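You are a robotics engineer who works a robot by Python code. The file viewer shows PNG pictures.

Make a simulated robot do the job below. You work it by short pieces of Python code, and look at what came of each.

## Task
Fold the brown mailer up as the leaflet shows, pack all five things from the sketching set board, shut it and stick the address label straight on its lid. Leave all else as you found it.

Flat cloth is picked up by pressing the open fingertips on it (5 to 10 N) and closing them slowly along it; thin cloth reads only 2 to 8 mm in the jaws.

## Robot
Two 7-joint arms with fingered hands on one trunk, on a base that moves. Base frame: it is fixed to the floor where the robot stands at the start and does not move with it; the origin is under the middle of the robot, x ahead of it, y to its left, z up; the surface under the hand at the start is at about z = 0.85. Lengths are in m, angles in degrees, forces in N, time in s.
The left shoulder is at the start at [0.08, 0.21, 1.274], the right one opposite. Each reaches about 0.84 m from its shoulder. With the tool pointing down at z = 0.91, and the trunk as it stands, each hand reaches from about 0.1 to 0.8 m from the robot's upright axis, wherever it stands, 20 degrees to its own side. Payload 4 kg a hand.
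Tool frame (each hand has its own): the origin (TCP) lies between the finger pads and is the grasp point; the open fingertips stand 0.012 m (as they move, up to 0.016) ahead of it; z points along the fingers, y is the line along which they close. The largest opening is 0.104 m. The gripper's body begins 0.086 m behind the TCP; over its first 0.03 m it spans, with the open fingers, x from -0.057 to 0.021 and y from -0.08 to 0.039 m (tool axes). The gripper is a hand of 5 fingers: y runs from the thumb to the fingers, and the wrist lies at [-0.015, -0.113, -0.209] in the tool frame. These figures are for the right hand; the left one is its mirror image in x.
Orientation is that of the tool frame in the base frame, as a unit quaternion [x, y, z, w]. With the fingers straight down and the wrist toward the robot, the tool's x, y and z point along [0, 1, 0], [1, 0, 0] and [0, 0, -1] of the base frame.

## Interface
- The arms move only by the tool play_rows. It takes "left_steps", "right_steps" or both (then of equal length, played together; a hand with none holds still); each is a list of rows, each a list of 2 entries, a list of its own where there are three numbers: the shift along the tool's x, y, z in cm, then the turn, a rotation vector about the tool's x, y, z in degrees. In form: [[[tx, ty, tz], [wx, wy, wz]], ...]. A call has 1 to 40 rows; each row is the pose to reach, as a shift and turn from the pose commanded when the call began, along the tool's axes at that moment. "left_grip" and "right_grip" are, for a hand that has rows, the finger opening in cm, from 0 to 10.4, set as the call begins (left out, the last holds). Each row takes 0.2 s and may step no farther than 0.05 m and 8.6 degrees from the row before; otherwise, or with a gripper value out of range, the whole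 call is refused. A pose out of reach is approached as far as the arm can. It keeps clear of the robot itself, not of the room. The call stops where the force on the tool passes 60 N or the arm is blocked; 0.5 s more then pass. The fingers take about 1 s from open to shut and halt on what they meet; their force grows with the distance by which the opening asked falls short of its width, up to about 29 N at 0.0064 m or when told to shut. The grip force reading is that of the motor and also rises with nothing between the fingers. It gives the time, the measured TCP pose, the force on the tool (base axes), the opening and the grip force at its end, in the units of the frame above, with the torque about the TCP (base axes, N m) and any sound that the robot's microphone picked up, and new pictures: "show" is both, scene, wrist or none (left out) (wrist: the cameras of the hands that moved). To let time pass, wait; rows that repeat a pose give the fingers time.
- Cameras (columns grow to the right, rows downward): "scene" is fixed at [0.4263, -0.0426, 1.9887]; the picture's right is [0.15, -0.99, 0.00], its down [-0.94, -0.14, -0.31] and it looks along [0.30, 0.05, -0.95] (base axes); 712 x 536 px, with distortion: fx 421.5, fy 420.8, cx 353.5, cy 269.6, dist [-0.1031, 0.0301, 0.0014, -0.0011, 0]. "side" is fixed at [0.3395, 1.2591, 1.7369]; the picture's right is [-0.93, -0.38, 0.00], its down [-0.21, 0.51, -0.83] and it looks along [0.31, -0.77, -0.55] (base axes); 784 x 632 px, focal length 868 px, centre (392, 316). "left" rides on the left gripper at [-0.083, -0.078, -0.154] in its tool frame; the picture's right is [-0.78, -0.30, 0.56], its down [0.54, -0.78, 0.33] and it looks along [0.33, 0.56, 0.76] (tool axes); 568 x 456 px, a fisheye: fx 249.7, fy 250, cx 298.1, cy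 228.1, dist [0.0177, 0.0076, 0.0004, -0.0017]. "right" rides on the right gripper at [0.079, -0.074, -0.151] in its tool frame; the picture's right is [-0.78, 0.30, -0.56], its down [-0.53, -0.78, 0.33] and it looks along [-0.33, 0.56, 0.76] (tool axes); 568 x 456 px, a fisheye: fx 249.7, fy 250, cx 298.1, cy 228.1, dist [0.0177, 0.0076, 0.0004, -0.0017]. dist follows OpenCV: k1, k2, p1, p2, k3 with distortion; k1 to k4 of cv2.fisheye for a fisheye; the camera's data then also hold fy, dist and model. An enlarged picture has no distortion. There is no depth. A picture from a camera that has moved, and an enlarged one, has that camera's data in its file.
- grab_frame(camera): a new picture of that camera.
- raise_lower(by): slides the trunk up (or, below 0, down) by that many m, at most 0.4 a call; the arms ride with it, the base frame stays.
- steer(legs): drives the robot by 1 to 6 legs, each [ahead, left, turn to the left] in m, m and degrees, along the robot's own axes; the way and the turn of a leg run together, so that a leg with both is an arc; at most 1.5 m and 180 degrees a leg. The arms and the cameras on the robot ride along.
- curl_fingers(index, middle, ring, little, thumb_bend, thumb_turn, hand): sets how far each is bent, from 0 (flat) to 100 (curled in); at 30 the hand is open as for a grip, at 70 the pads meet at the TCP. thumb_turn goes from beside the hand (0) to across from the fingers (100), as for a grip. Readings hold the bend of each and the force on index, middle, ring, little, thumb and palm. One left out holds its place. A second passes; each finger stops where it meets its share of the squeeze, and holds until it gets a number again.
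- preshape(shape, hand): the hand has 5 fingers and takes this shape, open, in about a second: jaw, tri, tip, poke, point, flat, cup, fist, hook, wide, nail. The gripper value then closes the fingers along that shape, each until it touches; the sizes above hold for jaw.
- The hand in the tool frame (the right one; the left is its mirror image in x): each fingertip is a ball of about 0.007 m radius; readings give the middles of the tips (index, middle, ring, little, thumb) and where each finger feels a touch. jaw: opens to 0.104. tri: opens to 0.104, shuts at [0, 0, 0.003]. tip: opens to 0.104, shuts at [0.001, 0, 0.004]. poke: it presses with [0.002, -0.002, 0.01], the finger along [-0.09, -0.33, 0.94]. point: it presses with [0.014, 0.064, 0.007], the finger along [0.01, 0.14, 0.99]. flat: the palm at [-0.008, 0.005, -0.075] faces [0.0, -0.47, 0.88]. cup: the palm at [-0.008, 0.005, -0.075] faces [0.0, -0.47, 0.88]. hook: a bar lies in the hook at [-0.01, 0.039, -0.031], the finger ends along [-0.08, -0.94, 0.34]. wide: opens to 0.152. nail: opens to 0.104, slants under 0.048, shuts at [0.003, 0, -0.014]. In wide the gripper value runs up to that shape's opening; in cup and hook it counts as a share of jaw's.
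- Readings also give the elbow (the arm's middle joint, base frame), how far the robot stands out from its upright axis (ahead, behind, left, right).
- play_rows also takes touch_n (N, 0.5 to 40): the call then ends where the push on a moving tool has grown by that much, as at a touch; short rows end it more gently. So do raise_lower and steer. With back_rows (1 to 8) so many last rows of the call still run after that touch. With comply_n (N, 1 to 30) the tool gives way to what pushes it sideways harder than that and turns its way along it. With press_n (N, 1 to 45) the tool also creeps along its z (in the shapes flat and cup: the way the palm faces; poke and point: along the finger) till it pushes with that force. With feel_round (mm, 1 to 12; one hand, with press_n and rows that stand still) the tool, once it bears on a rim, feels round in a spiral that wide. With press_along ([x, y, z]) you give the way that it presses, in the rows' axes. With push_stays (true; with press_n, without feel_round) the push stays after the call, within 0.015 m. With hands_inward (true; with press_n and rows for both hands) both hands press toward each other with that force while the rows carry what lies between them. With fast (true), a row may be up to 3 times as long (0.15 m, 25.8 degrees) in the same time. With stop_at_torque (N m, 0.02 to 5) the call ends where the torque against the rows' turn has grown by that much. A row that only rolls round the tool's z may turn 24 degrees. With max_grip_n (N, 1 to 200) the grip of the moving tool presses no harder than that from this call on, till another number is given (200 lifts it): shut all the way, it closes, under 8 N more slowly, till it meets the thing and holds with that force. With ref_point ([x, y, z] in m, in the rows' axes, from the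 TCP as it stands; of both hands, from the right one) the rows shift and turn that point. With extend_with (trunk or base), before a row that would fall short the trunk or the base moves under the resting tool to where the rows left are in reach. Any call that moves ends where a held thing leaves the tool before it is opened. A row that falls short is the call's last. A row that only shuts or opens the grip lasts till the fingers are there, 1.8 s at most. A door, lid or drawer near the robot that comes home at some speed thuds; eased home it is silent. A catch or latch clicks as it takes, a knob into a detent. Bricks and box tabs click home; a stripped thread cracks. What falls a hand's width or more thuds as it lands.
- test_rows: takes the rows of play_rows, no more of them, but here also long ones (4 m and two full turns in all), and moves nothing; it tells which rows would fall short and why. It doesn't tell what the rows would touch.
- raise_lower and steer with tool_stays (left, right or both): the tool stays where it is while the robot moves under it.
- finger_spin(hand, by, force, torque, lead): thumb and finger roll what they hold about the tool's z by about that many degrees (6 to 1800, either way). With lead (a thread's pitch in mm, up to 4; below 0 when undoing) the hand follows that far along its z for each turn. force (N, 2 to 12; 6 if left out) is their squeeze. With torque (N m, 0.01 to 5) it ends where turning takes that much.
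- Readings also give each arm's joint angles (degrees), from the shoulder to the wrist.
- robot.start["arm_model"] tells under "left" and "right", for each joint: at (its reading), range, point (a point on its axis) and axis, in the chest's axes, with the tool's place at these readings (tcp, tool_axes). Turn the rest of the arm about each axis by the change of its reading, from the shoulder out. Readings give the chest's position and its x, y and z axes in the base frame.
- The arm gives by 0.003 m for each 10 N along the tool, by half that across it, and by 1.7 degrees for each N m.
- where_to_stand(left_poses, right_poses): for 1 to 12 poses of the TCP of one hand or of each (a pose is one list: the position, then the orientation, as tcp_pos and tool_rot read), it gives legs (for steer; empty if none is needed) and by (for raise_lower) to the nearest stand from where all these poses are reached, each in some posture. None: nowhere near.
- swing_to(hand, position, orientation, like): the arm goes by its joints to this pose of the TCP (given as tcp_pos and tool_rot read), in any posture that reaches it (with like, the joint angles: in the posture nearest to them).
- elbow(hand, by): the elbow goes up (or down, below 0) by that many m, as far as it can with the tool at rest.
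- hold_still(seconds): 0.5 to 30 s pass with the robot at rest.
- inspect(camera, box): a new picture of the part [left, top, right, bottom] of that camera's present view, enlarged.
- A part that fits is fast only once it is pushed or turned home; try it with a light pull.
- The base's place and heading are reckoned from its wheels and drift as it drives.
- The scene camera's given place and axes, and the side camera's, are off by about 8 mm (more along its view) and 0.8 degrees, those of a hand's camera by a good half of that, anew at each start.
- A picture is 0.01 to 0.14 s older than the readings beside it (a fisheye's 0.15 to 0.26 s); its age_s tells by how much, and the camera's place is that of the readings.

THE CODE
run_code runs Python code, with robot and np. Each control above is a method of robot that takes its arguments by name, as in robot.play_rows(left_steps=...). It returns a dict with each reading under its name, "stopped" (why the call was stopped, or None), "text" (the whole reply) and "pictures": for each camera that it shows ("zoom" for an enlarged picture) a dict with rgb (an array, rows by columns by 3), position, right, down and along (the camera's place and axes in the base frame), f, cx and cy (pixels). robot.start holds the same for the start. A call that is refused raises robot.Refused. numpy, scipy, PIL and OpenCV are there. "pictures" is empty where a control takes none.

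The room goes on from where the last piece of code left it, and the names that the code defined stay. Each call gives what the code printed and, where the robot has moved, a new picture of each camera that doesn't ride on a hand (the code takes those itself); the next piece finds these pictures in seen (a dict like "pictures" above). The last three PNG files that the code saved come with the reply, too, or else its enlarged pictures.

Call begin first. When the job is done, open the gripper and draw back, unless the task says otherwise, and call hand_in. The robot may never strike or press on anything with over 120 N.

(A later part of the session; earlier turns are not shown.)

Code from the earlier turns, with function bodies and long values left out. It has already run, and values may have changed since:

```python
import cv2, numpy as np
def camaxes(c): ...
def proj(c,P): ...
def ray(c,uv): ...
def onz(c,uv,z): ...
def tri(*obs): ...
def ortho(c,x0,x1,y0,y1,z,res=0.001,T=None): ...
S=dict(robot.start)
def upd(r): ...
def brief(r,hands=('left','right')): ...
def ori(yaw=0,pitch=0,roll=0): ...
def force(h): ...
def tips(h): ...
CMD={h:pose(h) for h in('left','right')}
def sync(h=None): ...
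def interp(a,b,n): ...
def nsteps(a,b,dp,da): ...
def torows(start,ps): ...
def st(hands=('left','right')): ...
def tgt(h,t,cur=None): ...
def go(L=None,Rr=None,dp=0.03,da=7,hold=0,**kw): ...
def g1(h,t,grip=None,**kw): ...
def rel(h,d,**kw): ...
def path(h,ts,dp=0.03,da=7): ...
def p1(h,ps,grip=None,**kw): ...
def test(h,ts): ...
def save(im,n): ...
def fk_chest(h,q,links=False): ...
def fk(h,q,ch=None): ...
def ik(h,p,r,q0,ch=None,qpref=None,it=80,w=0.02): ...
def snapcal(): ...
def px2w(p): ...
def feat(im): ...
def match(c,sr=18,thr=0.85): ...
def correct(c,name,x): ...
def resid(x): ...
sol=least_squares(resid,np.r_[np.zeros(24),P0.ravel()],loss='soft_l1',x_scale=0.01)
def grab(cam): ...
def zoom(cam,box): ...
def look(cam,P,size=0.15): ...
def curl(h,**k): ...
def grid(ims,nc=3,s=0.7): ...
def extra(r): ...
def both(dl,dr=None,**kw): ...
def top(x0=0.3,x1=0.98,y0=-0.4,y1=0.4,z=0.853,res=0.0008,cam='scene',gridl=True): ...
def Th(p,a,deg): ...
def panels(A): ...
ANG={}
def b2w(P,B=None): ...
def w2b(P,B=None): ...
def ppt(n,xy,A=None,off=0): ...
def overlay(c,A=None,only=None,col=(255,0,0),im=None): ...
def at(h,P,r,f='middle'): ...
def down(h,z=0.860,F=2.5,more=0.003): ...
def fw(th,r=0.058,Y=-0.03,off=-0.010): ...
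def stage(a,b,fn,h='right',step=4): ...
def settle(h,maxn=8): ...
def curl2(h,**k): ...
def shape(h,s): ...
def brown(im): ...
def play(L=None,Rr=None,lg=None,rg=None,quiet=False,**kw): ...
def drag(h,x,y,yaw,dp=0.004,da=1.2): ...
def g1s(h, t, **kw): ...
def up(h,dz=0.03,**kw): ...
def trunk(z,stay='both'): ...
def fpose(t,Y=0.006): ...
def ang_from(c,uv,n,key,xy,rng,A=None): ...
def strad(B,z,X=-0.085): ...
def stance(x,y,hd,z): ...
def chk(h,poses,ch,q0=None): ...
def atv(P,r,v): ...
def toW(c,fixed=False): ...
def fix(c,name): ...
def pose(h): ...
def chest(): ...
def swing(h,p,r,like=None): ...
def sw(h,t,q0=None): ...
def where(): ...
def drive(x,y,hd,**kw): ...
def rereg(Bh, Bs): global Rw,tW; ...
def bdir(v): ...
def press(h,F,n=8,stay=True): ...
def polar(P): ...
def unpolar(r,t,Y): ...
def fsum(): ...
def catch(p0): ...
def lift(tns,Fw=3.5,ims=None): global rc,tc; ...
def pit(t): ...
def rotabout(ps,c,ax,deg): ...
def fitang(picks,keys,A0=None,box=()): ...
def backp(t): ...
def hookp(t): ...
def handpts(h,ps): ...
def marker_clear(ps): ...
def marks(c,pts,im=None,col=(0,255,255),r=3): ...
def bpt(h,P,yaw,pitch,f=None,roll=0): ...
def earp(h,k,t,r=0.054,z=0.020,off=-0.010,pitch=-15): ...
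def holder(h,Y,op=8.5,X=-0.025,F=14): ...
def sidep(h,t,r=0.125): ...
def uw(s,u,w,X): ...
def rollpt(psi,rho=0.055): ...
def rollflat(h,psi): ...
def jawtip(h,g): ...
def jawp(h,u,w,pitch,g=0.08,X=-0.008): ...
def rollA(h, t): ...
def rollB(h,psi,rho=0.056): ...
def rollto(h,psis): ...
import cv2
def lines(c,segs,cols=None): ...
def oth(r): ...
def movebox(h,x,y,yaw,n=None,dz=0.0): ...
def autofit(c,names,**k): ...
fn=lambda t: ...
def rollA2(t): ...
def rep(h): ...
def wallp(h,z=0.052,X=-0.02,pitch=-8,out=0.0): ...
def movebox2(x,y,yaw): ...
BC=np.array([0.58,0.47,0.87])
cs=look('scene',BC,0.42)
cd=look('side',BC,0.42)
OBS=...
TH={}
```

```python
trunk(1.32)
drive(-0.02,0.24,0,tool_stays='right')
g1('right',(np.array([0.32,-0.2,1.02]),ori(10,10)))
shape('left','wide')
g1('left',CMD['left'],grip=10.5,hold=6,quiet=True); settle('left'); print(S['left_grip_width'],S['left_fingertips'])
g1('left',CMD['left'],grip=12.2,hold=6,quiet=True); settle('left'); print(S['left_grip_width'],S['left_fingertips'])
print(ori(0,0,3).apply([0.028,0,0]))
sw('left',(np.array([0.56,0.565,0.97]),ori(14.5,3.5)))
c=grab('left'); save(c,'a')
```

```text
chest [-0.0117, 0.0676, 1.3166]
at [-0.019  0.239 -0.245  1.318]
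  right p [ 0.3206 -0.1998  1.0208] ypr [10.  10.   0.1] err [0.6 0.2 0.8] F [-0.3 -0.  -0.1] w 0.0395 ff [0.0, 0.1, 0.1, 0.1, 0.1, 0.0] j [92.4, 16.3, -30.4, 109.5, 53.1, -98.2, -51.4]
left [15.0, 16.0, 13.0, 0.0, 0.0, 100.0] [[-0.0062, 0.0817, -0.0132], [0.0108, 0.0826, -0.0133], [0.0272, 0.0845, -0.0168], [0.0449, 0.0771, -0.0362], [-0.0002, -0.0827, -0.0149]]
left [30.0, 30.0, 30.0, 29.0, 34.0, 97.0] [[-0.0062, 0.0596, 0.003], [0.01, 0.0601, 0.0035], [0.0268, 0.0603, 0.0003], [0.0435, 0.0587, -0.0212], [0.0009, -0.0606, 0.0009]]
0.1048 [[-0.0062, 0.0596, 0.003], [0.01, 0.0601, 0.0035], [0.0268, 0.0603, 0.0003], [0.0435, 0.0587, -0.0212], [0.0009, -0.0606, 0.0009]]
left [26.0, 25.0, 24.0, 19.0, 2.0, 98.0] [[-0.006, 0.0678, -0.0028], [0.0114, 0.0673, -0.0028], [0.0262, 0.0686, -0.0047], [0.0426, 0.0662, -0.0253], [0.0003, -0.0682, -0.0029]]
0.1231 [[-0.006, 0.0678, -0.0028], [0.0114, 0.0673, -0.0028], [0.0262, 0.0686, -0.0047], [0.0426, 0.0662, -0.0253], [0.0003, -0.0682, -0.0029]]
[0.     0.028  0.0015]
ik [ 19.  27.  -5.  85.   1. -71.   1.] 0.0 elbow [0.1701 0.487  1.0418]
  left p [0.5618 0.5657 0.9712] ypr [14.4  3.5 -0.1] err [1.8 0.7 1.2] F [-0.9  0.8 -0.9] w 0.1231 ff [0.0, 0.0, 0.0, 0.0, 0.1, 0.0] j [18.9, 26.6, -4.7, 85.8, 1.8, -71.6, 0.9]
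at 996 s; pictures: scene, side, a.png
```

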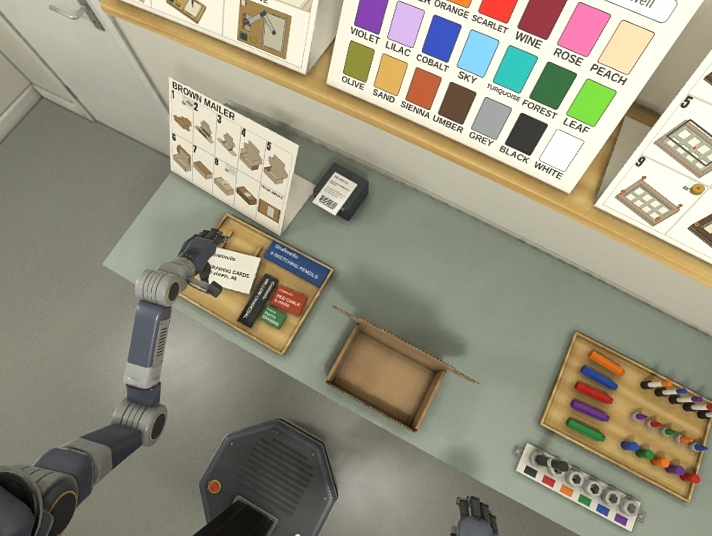

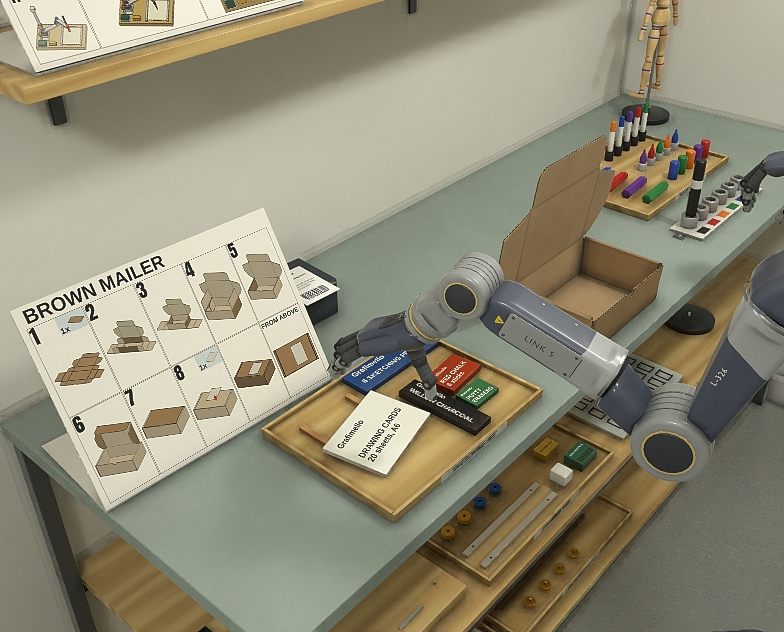

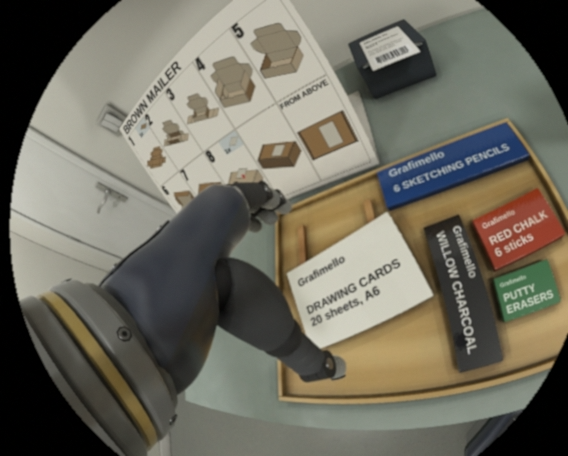

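```python
COR={k:np.array([tri((cs,a),(cd,b))[0] for a,b in v]) for k,v in OBS.items()}
def ov(c,keys=('cards','pencils','charcoal','chalk','erasers')):
    im=c['rgb'].copy()
    for k in keys:
        for p in proj(c,COR[k]): cv2.circle(im,(int(round(p[0])),int(round(p[1]))),2,(255,0,255),-1)
    return im
c=look('left',[0.57,0.5,0.868],0.32); save(ov(c),'a')
c=look('left',[0.9,0.43,0.89],0.2); save(c,'b')
c=look('side',[0.77,0.58,0.92],0.25); save(c,'c')
```

```text
Traceback (most recent call last):
  File "code120", line 8, in <module>
    c=look('left',[0.57,0.5,0.868],0.32); save(ov(c),'a')
  File "code11", line 12, in look
    c=FIX[cam] if cam in FIX else grab(cam); P=np.array(P,float)
                                  ~~~~^^^^^
  File "code11", line 8, in grab
    def grab(cam): return fix(robot.grab_frame(camera=cam)['pictures'][cam],cam)
                          ~~~^^^^^^^^^^^^^^^^^^^^^^^^^^^^^^^^^^^^^^^^^^^^^^^^^^^
  File "code37", line 9, in fix
    c=toW(c,name in NOM); B=NOM[name] if name in NOM else pose(name)[1].apply(HN[name]); x=COR[name]
                                                                                           ~~~^^^^^^
KeyError: 'left'
at 996 s; pictures: none, as the robot has not moved
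```

```python
TC=COR
COR={n:sol.x[6*i:6*i+6].copy() for i,n in enumerate(['left','right','scene','side'])}; COR_BACKUP=dict(COR)
c2=look('scene',BC,0.42); print(c2['position']-cs['position'],c2['along']-cs['along'])
def ov(c,keys=('cards','pencils','charcoal','chalk','erasers')):
    im=c['rgb'].copy()
    for k in keys:
        for p in proj(c,TC[k]): cv2.circle(im,(int(round(p[0])),int(round(p[1]))),2,(255,0,255),-1)
    return im
c=look('left',[0.57,0.5,0.868],0.32); save(ov(c),'a')
c=look('left',[0.9,0.43,0.89],0.2); save(c,'b')
c=look('side',[0.77,0.58,0.92],0.25); save(c,'c')
```

```text
[0. 0. 0.] [0. 0. 0.]
at 996 s; pictures: a.png, b.png, c.png
```

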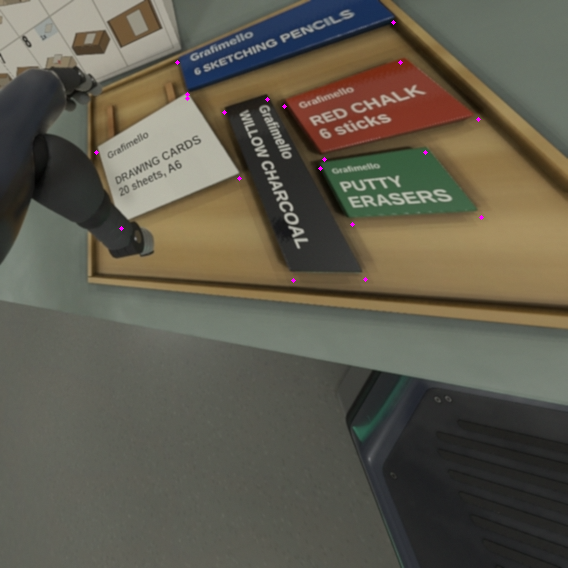

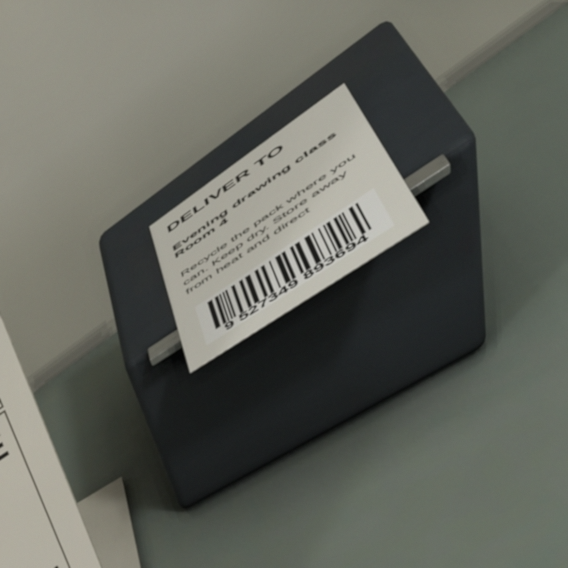

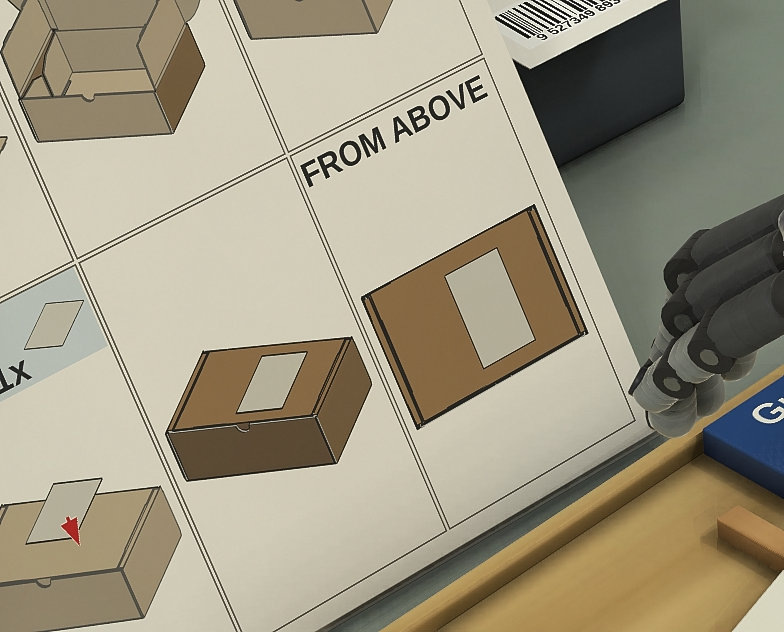

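```python
cl=grab('left')
A=ortho(cl,0.42,0.75,0.29,0.72,0.868,0.0005); B=top(0.42,0.75,0.29,0.72,z=0.868,res=0.0005,gridl=False)
def shift(A,B,x,y,hw=60,x1=0.75,y1=0.72,res=0.0005):
    u,v=int((y1-y)/res),int((x1-x)/res); g=lambda I: cv2.GaussianBlur(I.astype(np.float32).mean(2),(0,0),1.5)
    T=g(B)[v-hw:v+hw,u-hw:u+hw]; W=g(A)[v-hw-20:v+hw+20,u-hw-20:u+hw+20]
    m=cv2.matchTemplate(W,T,cv2.TM_CCOEFF_NORMED); _,mx,_,(a,b)=cv2.minMaxLoc(m)
    return np.array([-(b-20)*res,-(a-20)*res]),round(mx,2)
for k in TH: print(k,shift(A,B,*TH[k]['c'][:2]))
save((A//2+B//2),'a'); print(cl['position'])
```

```text
cards (array([ 0.007 , -0.0015]), 0.89)
pencils (array([ 0.006, -0.003]), 0.83)
charcoal (array([ 0.0055, -0.002 ]), 0.87)
chalk (array([ 0.0055, -0.0035]), 0.9)
erasers (array([ 0.005 , -0.0015]), 0.93)
[0.5018 0.4709 1.1216]
at 996 s; pictures: a.png
```

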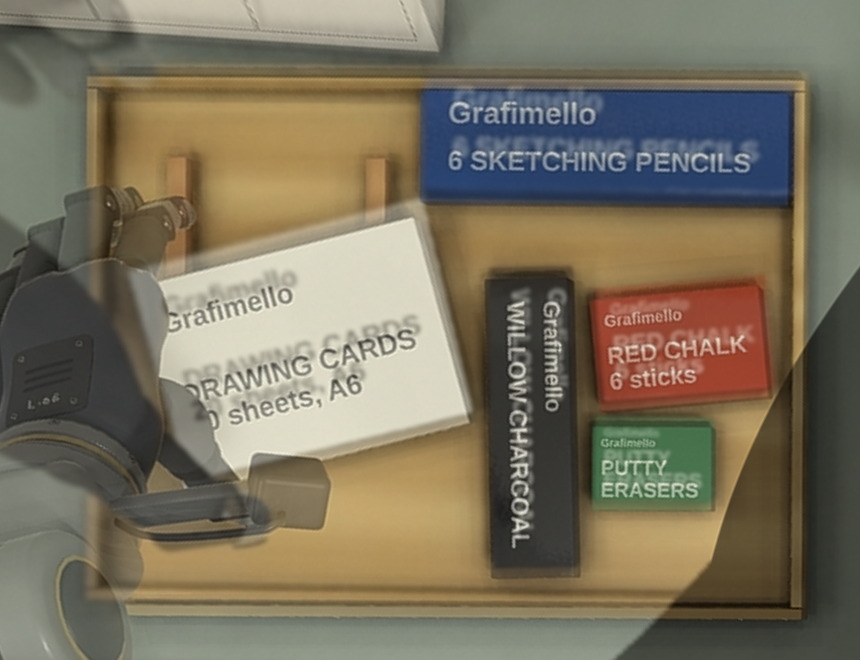

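```python
D=np.array([0.005,-0.0015,0])
cc=TH['cards']['c']+D; rG=ori(14.5,3.6,-3)
g1('left',(np.array([cc[0],cc[1],0.90]),rG),grip=11.7,dp=0.015,hold=3)
g1('left',(np.array([cc[0],cc[1],0.877]),rG),dp=0.006,hold=1,touch_n=3,quiet=True)
print(tips('left'))
rel('left',[0,0,-0.014],dp=0.0015,touch_n=2); print(tips('left')); print(S['left_touch'])
c=look('side',cc,0.22); save(c,'a'); c=look('left',cc,0.2); save(c,'b')
```

```text
left p [0.5761 0.5691 0.9004] ypr [14.4  3.6 -2.7] err [-0.9  1.2  0.4] F [-0.2  0.  -0.2] w 0.1181 ff [0.0, 0.0, 0.1, 0.1, 0.0, 0.0] j [19.2, 25.0, -3.8, 73.6, 4.8, -57.8, -0.6]
[[0.6391 0.5777 0.883 ]
 [0.637  0.5943 0.8814]
 [0.6327 0.6098 0.8845]
 [0.6253 0.6267 0.9047]
 [0.5117 0.551  0.8762]]
  >> stopped in row 10 (left hand): the force on the tool changed by as much as was asked; the commanded pose now lies on the row's line, as far along as the tool got
  left p [0.5769 0.5681 0.867 ] ypr [14.5  3.6 -2.7] err [0. 0. 0.] F [0.6 0.4 0.8] w 0.1183 ff [0.0, 0.0, 0.0, 0.0, 0.3, 0.0] j [19.0, 24.1, -3.7, 68.4, 5.0, -51.9, -1.1]
[[0.6401 0.5781 0.8718]
 [0.638  0.5947 0.8702]
 [0.6337 0.6102 0.8733]
 [0.6262 0.6271 0.8936]
 [0.5128 0.5511 0.8649]]
[None, None, None, None, [0.0001, -0.0667, 0.0044]]
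at 1001 s; pictures: scene, side, a.png, b.png
```

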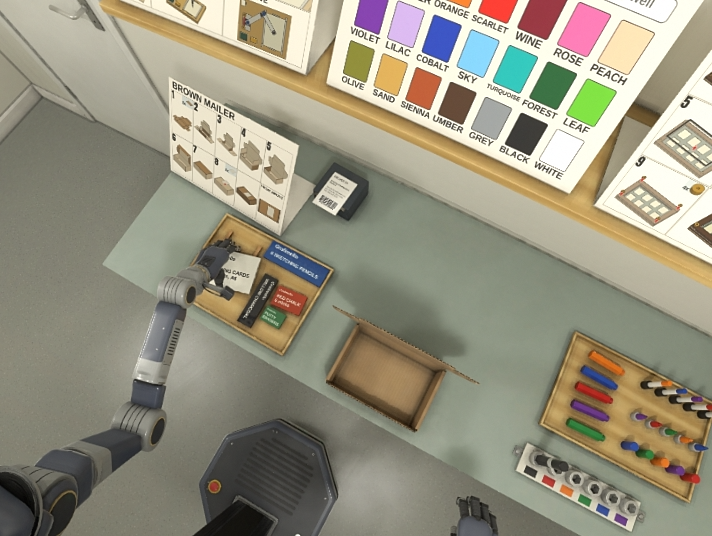

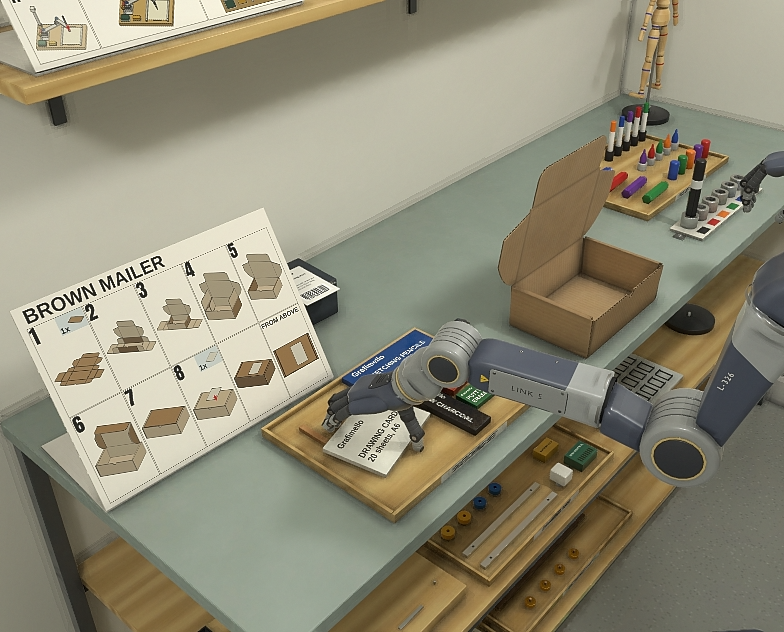

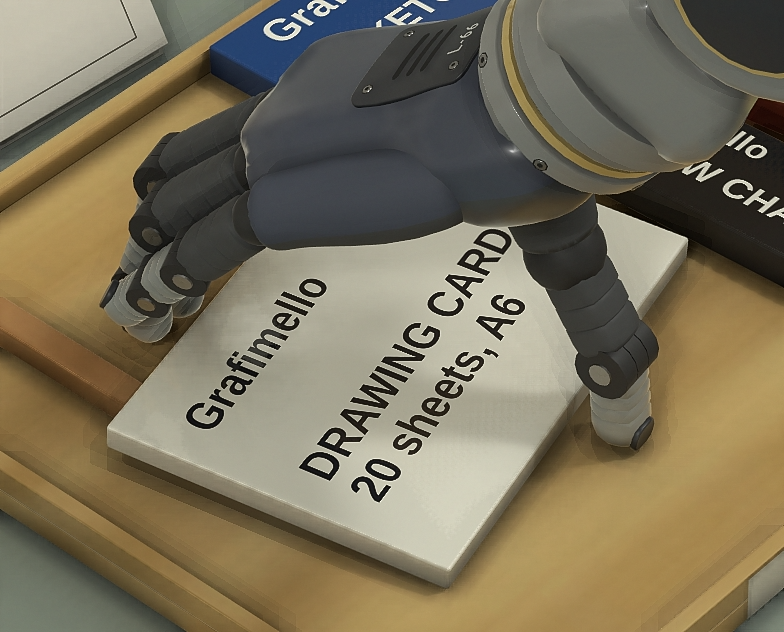

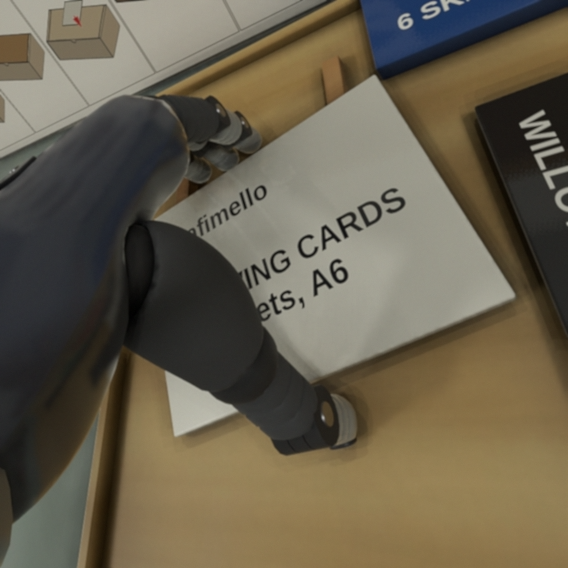

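```python
rel('left',[0,0,0.0025],dp=0.0015,quiet=True)
g1('left',CMD['left'],grip=9.0,hold=10,max_grip_n=9); print(tips('left')); print(S['left_touch'],S['left_fingertips'])
r=g1('left',CMD['left'][0]+[0,0,0.03],dp=0.004,hold=3); print(S['left_touch'])
c=look('side',cc+[0,0,0.03],0.22); save(c,'a'); c=look('left',cc+[0,0,0.03],0.2); save(c,'b')
```

```text
left p [0.5783 0.5676 0.8709] ypr [14.7  3.8 -2.8] err [ 1.4 -0.5  1.4] F [ 0.4 -1.2  3.8] w 0.1019 ff [8.2, 1.5, 0.9, 0.1, 9.6, 0.0] j [19.0, 24.2, -3.7, 68.8, 5.0, -52.2, -1.0]
[[0.6359 0.5769 0.8726]
 [0.6306 0.593  0.8701]
 [0.627  0.6081 0.8731]
 [0.6156 0.6214 0.8881]
 [0.5204 0.5527 0.865 ]]
[[-0.0059, 0.0512, -0.0017], [0.0113, 0.0501, 0.0033], [0.0272, 0.0508, -0.0001], None, [-0.0001, -0.0537, 0.0016]] [[-0.0055, 0.058, 0.0025], [0.0115, 0.0568, 0.0041], [0.0268, 0.0574, 0.0003], [0.0418, 0.0508, -0.0159], [0.0004, -0.0601, 0.0019]]
  left p [0.5776 0.569  0.8993] ypr [14.5  3.8 -2.7] err [ 0.8  0.9 -0.2] F [-0.3 -0.1 -0.6] w 0.1016 ff [4.6, 2.1, 2.1, 0.1, 8.3, 0.0] j [19.1, 25.1, -3.6, 73.2, 4.9, -57.6, -0.8]
[[-0.0061, 0.0525, -0.0014], [0.0104, 0.0513, 0.0036], [0.0274, 0.0521, 0.0001], None, [-0.0013, -0.0529, 0.0009]]
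at 1007 s; pictures: scene, side, a.png, b.png
```

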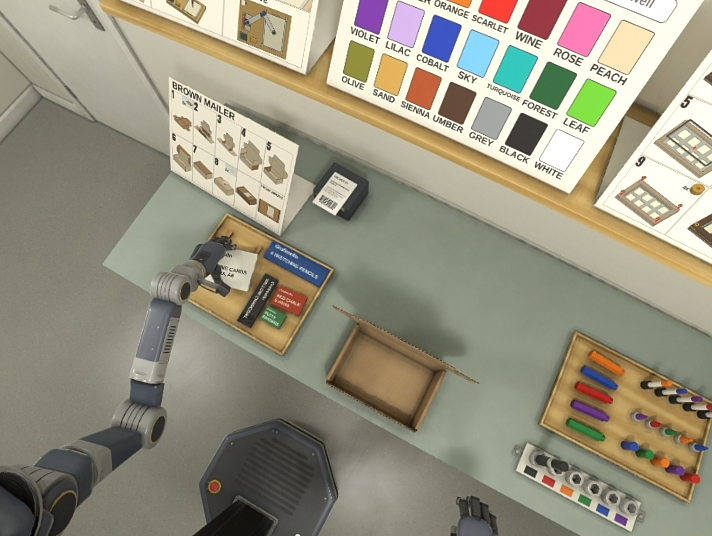

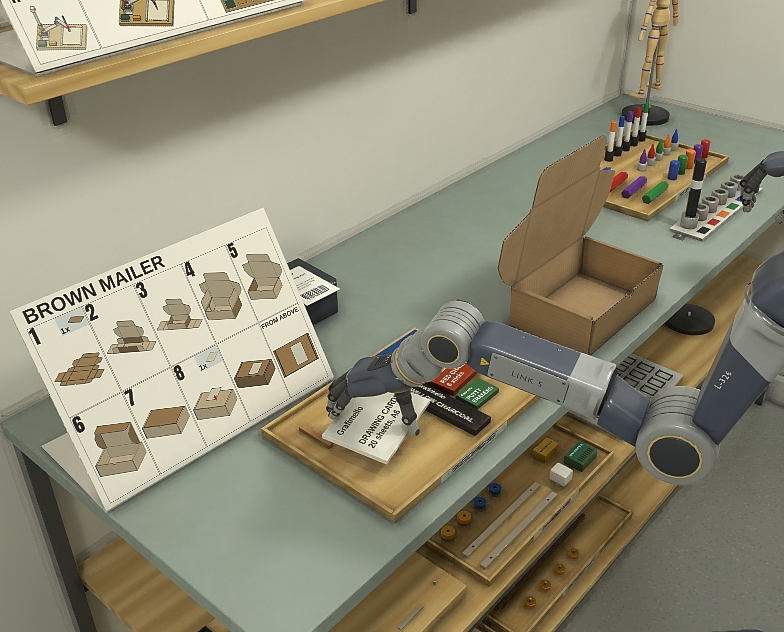

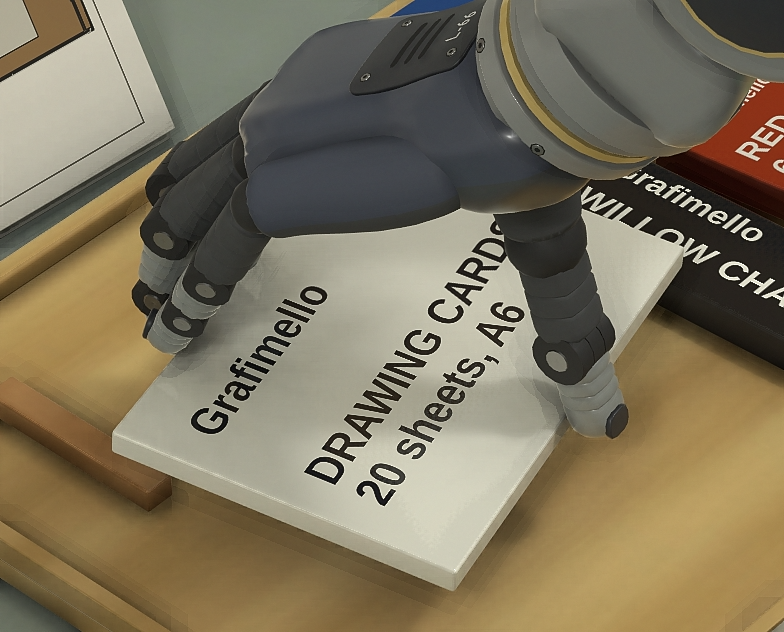

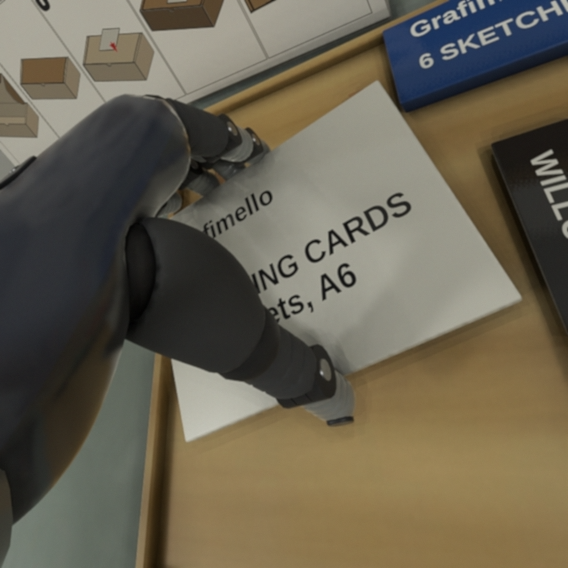

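```python
rB=ori(0,-1.5,-1.8)
g1('left',CMD['left'][0]+[0,0,0.08],dp=0.012,quiet=True)
g1('left',(np.array([0.495,0.36,0.985]),rB),dp=0.018,quiet=True)
g1('left',(np.array([0.495,0.06,0.985]),rB),dp=0.018,hold=2)
c=grab('left'); save(overlay(c,ANG),'a')
c=look('left',b2w([0,-0.03,0.05]),0.3); save(overlay(c,ANG),'b')
c=look('scene',b2w([0,0,0.08]),0.4); save(overlay(c,ANG),'c')
```

```text
left p [0.4948 0.0608 0.9869] ypr [ 0.1 -1.5 -2.1] err [-0.2  0.8  1.9] F [-0.1  0.3 -0.5] w 0.1026 ff [4.4, 1.8, 2.7, 0.0, 8.5, 0.0] j [-36.0, 48.4, -23.8, 59.4, -10.3, -82.8, 56.4]
at 1016 s; pictures: scene, side, a.png, b.png, c.png
```

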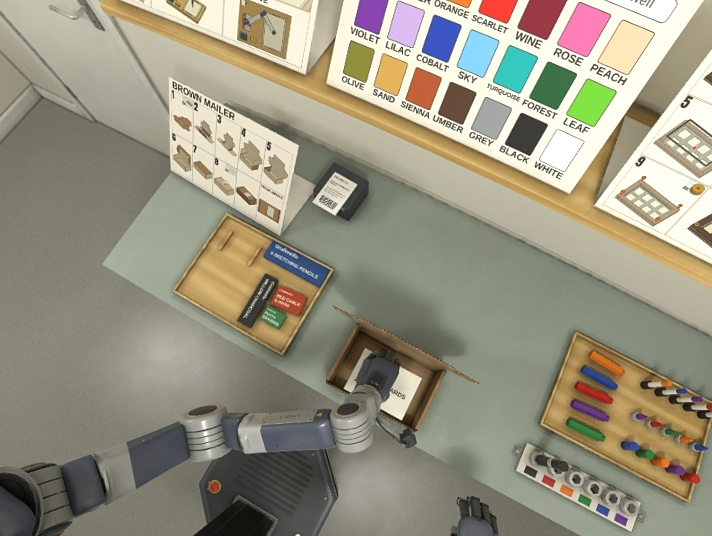

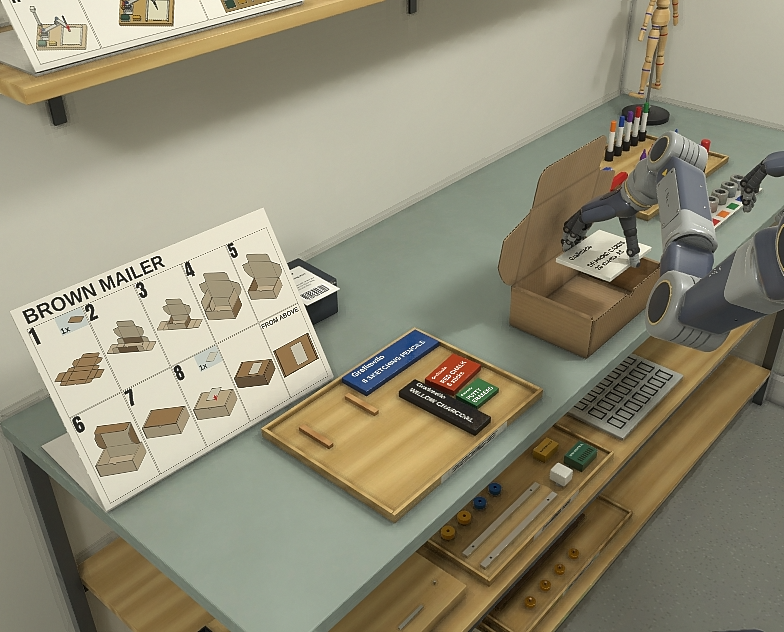

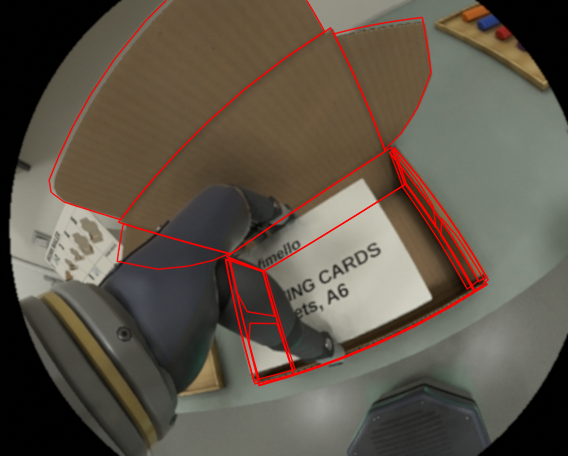

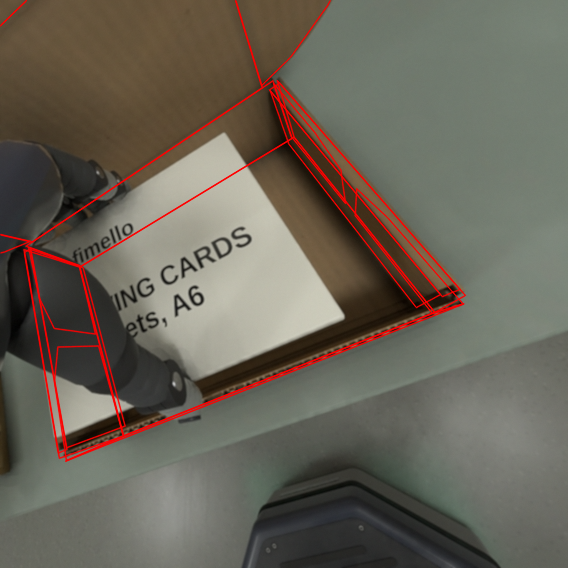

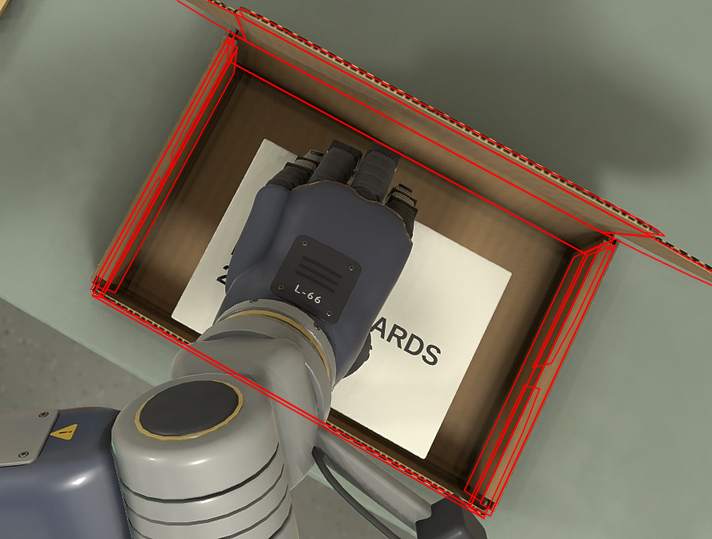

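```python
g1('left',(np.array([0.514,0.06,0.955]),rB),dp=0.008,quiet=True)
r=g1('left',(np.array([0.514,0.06,0.875]),rB),dp=0.005,touch_n=4); print(w2b(tips('left')))
if not r['stopped']:
    r=g1('left',(np.array([0.514,0.06,0.860]),rB),dp=0.0015,touch_n=2.5); print(w2b(tips('left')))
c=look('left',b2w([0,-0.01,0.02]),0.22); save(c,'a')
```

```text
left p [0.5139 0.0592 0.8773] ypr [ 0.1 -1.5 -2.1] err [-0.1 -0.8  2.3] F [ 0.   0.  -0.4] w 0.1022 ff [4.4, 1.4, 2.8, 0.0, 8.3, 0.0] j [-37.6, 46.9, -24.2, 39.8, -12.6, -63.1, 62.8]
[[ 0.0555 -0.0072  0.0214]
 [ 0.0556  0.0107  0.0193]
 [ 0.055   0.0268  0.0225]
 [ 0.0485  0.0425  0.0387]
 [-0.0601 -0.0007  0.0248]]
  >> stopped in row 9 (left hand): the force on the tool changed by as much as was asked; the commanded pose now lies on the row's line, as far along as the tool got
  left p [0.5131 0.0598 0.8659] ypr [ 0.1 -1.4 -2.1] err [0. 0. 0.] F [ 0.1 -0.3 -0.3] w 0.0961 ff [4.4, 2.1, 2.6, 0.0, 8.5, 0.0] j [-37.9, 46.8, -24.3, 37.8, -13.0, -61.2, 63.7]
[[ 0.0547 -0.0066  0.0102]
 [ 0.0547  0.0112  0.008 ]
 [ 0.0542  0.0273  0.0112]
 [ 0.0477  0.043   0.0274]
 [-0.0624 -0.0005  0.0138]]
at 1024 s; pictures: scene, side, a.png
```

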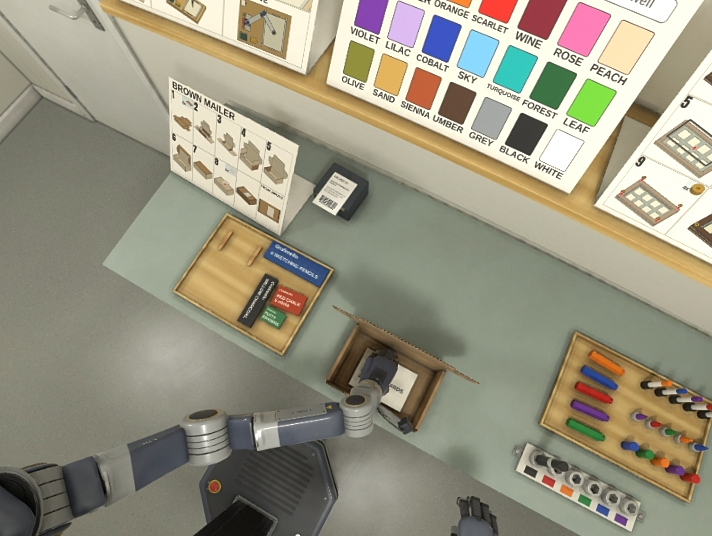

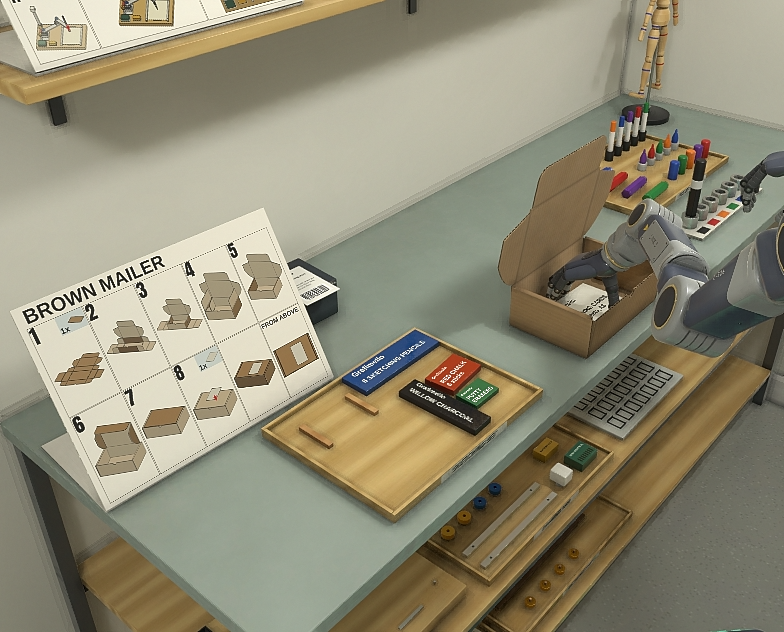

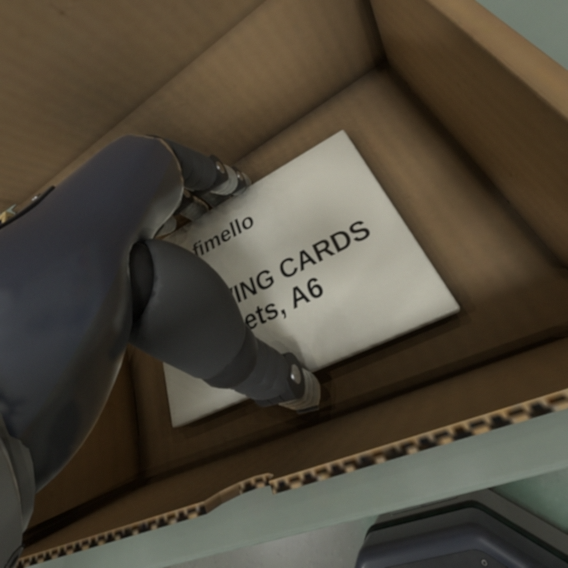

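```python
g1s('left',CMD['left'],grip=11.4,hold=6,quiet=True)
up('left',0.115,dp=0.008)
c=look('left',b2w([0,-0.01,0.02]),0.25); save(c,'a')
g1('left',(np.array([0.47,0.08,0.99]),ori(0,0)),quiet=True); g1('left',(np.array([0.46,0.40,0.97]),ori(0,12)),quiet=True)
shape('left','flat'); curl2('left',index=8,middle=8,ring=10,little=10)
T=np.array(S['left_fingertips'],float); PADL=(T[1]+T[2])/2
cc=TH['charcoal']['c']+D
g1('left',at('left',[cc[0],cc[1],0.895],ori(0,12),PADL),dp=0.015); print(tips('left'))
rel('left',[0,0,-0.022],dp=0.002,touch_n=2.5); print(tips('left'),S['left_touch'],S['left_fingertips'])
```

```text
left [1.0, 0.0, 0.0, 1.0, 70.0, 0.0] [[-0.0117, 0.0941, -0.0214], [0.0107, 0.1058, -0.0194], [0.033, 0.0967, -0.024], [0.0544, 0.0742, -0.0367], [-0.0409, 0.0559, -0.0474]]
left [4.0, 8.0, 7.0, 10.0, 34.0, 6.0] [[-0.0097, 0.0915, -0.0178], [0.0107, 0.0949, -0.0101], [0.0307, 0.0902, -0.0149], [0.0522, 0.0708, -0.0288], [-0.0409, 0.0559, -0.0474]]
  left p [0.4535 0.4326 0.8639] ypr [-0.4 11.7  0.2] err [0.6 0.6 0.4] F [-0.2  0.5 -0.5] w 0.0395 ff [0.0, 0.0, 0.0, 0.1, 0.0, 0.1] j [6.4, -7.8, -5.3, 98.4, 0.4, -41.9, -1.7]
[[0.5394 0.4222 0.8998]
 [0.5444 0.4426 0.893 ]
 [0.539  0.4626 0.8968]
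 [0.5173 0.4843 0.9066]
 [0.4984 0.3912 0.9215]]
  >> stopped in row 11 (left hand): the force on the tool changed by as much as was asked; the commanded pose now lies on the row's line, as far along as the tool got
  left p [0.454  0.432  0.8455] ypr [-0.3 12.1  0.2] err [0. 0. 0.] F [-1.6  0.9  2.2] w 0.0395 ff [0.0, 2.3, 0.0, 0.0, 0.0, 0.0] j [6.3, -8.1, -5.3, 94.7, 0.4, -37.6, -1.8]
[[0.5396 0.4219 0.8821]
 [0.5466 0.4433 0.8755]
 [0.5391 0.4623 0.8792]
 [0.5173 0.4838 0.8888]
 [0.4985 0.3907 0.9034]] [None, [0.0112, 0.0964, -0.0055], None, None, None] [[-0.0097, 0.0915, -0.0178], [0.0117, 0.0968, -0.0098], [0.0307, 0.0902, -0.0149], [0.0522, 0.0708, -0.0288], [-0.0409, 0.0559, -0.0474]]
at 1045 s; pictures: scene, side, a.png
```

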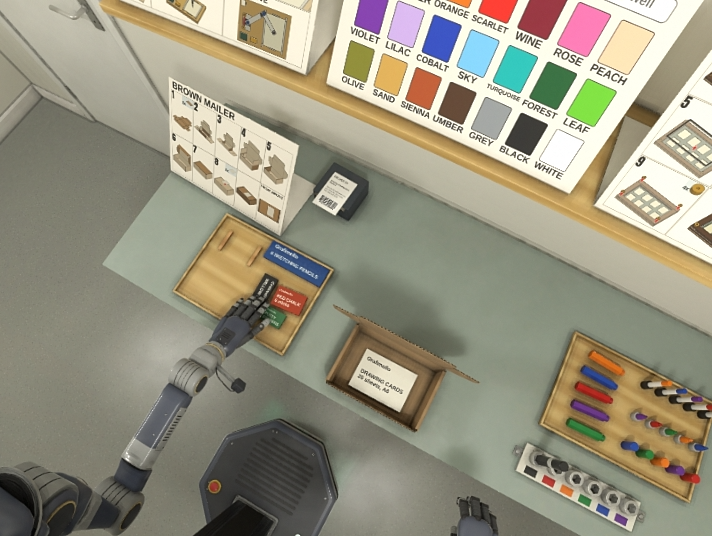

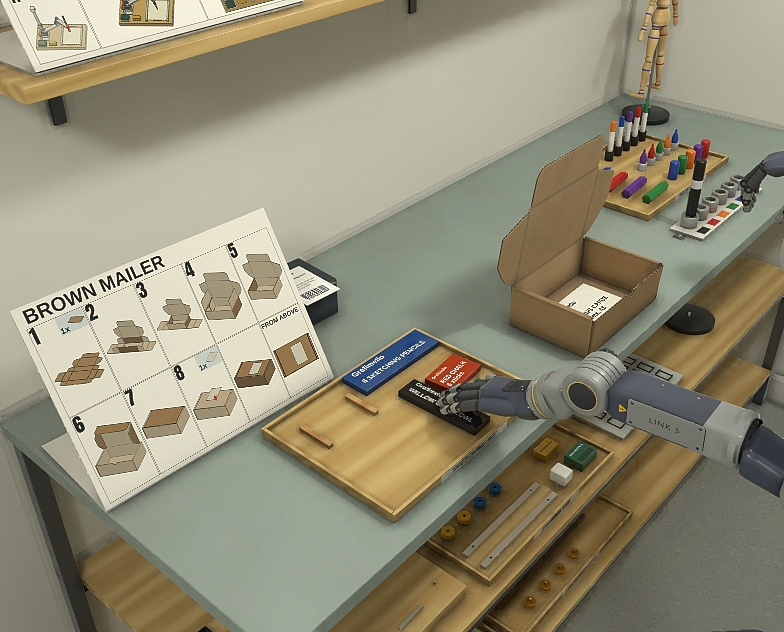

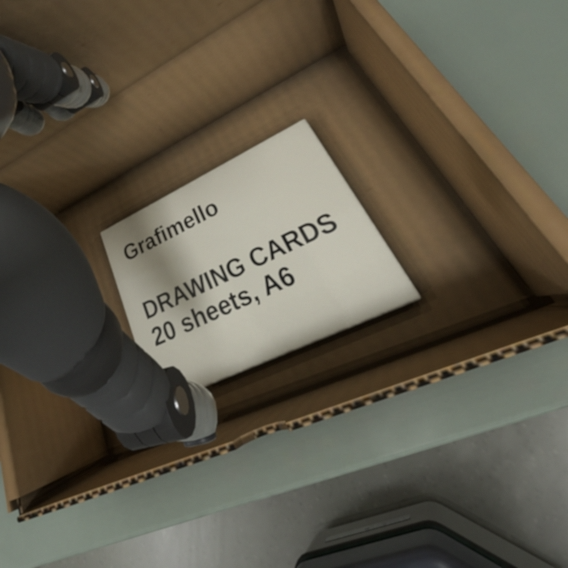

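```python
rel('left',[0,0.04,-0.0005],dp=0.003,hold=2); print(tips('left')[1])
up('left',0.05,dp=0.008)
g1('left',(np.array([0.45,0.47,0.97]),ori(0,5)),quiet=True)
save(top(0.42,0.75,0.29,0.72,z=0.869,res=0.0005),'a')
```

```text
left p [0.4541 0.4726 0.8452] ypr [-0.4 12.1  0.3] err [0.1 0.5 0.2] F [-0.4 -0.   2.1] w 0.0395 ff [0.0, 2.6, 0.0, 0.0, 0.0, 0.1] j [8.4, -7.4, 1.2, 94.2, 11.5, -38.6, -15.5]
[0.5456 0.4848 0.8758]
at 1052 s; pictures: scene, side, a.png
```

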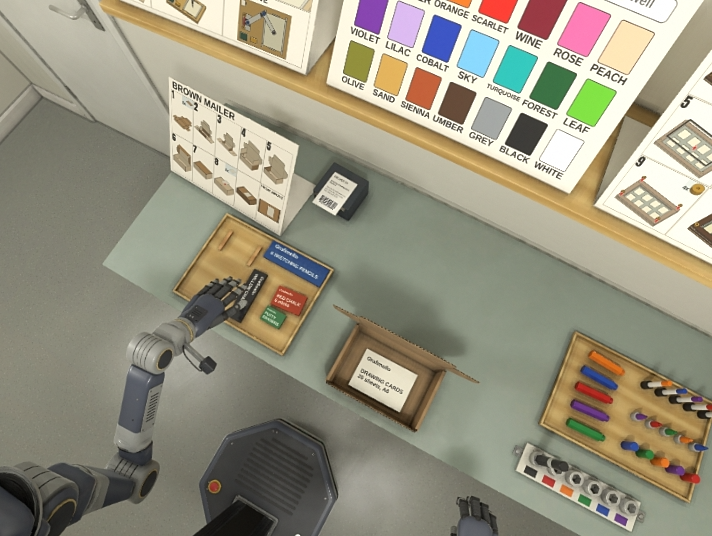

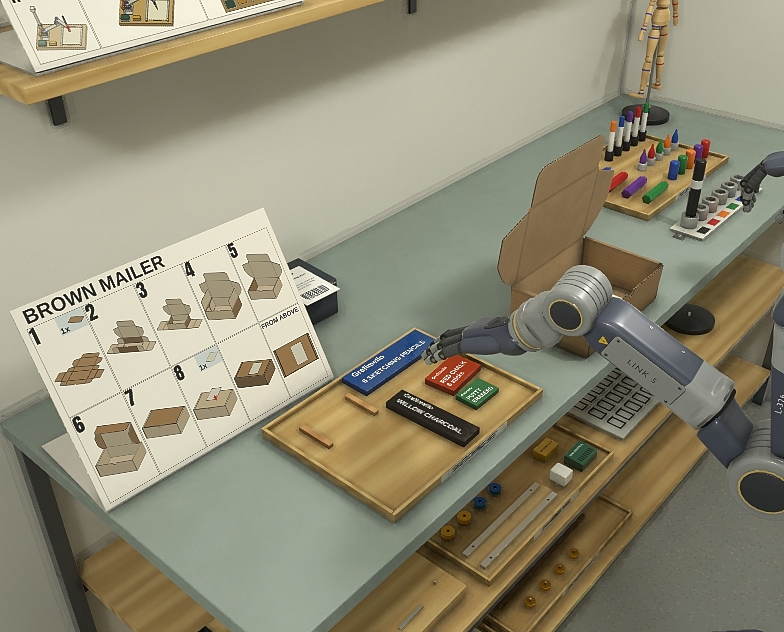

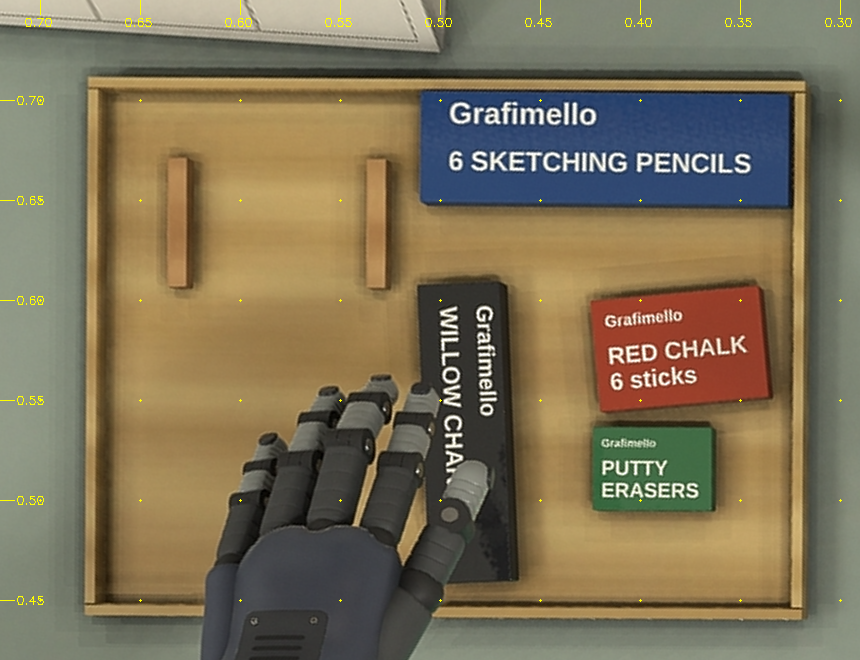

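```python
shape('left','tri'); g1('left',CMD['left'],grip=5.8,hold=6,quiet=True); settle('left'); g1('left',CMD['left'],grip=7.3,hold=5,quiet=True); settle('left')
def touchdown(h,cc,r,z0=0.885,F=2,deep=0.03):
    g1(h,(np.array([cc[0],cc[1],z0]),r),dp=0.01,hold=1,touch_n=None,quiet=True) if False else g1(h,(np.array([cc[0],cc[1],z0]),r),dp=0.012,hold=2,quiet=True)
    rel(h,[0,0,-deep],dp=0.0015,touch_n=F); print(tips(h)); print(S[h+'_touch'])
cc=TH['erasers']['c']+D; rG=ori(-90,0,0)
print(chk('left',[(np.array([cc[0],cc[1],z]),rG) for z in (0.95,0.87)],None,S['left_joint angles']))
g1('left',(np.array([cc[0]-0.002,cc[1],0.93]),rG))
cl=grab('left'); A=ortho(cl,0.42,0.75,0.29,0.72,0.869,0.0005); B=top(0.42,0.75,0.29,0.72,z=0.869,res=0.0005,gridl=False)
for k in ('erasers','chalk','pencils'): print(k,shift(A,B,*TH[k]['c'][:2],hw=40))
save(A,'a'); print(tips('left'))
```

```text
left [31.0, 30.0, 95.0, 96.0, 30.0, 97.0] [[-0.0096, 0.0592, 0.0021], [0.0093, 0.058, 0.0039], [0.0247, -0.0068, -0.0553], [0.0359, -0.0081, -0.0618], [0.0007, -0.0586, 0.002]]
left [47.0, 48.0, 95.0, 96.0, 48.0, 100.0] [[-0.0079, 0.0362, 0.0039], [0.0075, 0.0363, 0.0041], [0.0247, -0.0068, -0.0553], [0.0373, -0.0084, -0.0615], [0.0008, -0.0355, 0.0038]]
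left [42.0, 42.0, 95.0, 96.0, 42.0, 99.0] [[-0.0078, 0.0431, 0.0038], [0.0081, 0.0442, 0.0036], [0.0247, -0.0068, -0.0553], [0.0373, -0.0084, -0.0615], [0.0004, -0.0441, 0.0027]]
[(np.float64(0.0), np.float64(22.0), array([ 24.,  47., -35.,  57.,  62., -93., -81.]), array([0.24, 0.54, 1.1 ])), (np.float64(0.0), np.float64(35.0), array([ 25.,  46., -46.,  45.,  69., -80., -90.]), array([0.24, 0.55, 1.1 ]))]
  left p [0.5201 0.3939 0.9281] ypr [-90.    0.   -0.1] err [-0.   1.4 -1.9] F [0.4 1.3 0.4] w 0.0742 ff [0.0, 0.0, 0.1, 0.0, 0.0, 0.0] j [11.2, 41.5, -7.6, 56.1, 42.5, -98.7, -89.3]
erasers (array([0.0025, 0.0005]), 0.64)
chalk (array([ 0.0025, -0.0015]), 0.29)
pencils (array([ 0.003, -0.001]), 0.87)
[[0.5123 0.3508 0.9243]
 [0.5282 0.3497 0.9245]
 [0.5449 0.4007 0.9833]
 [0.5575 0.4023 0.9895]
 [0.5205 0.438  0.9254]]
at 1062 s; pictures: scene, side, a.png
```

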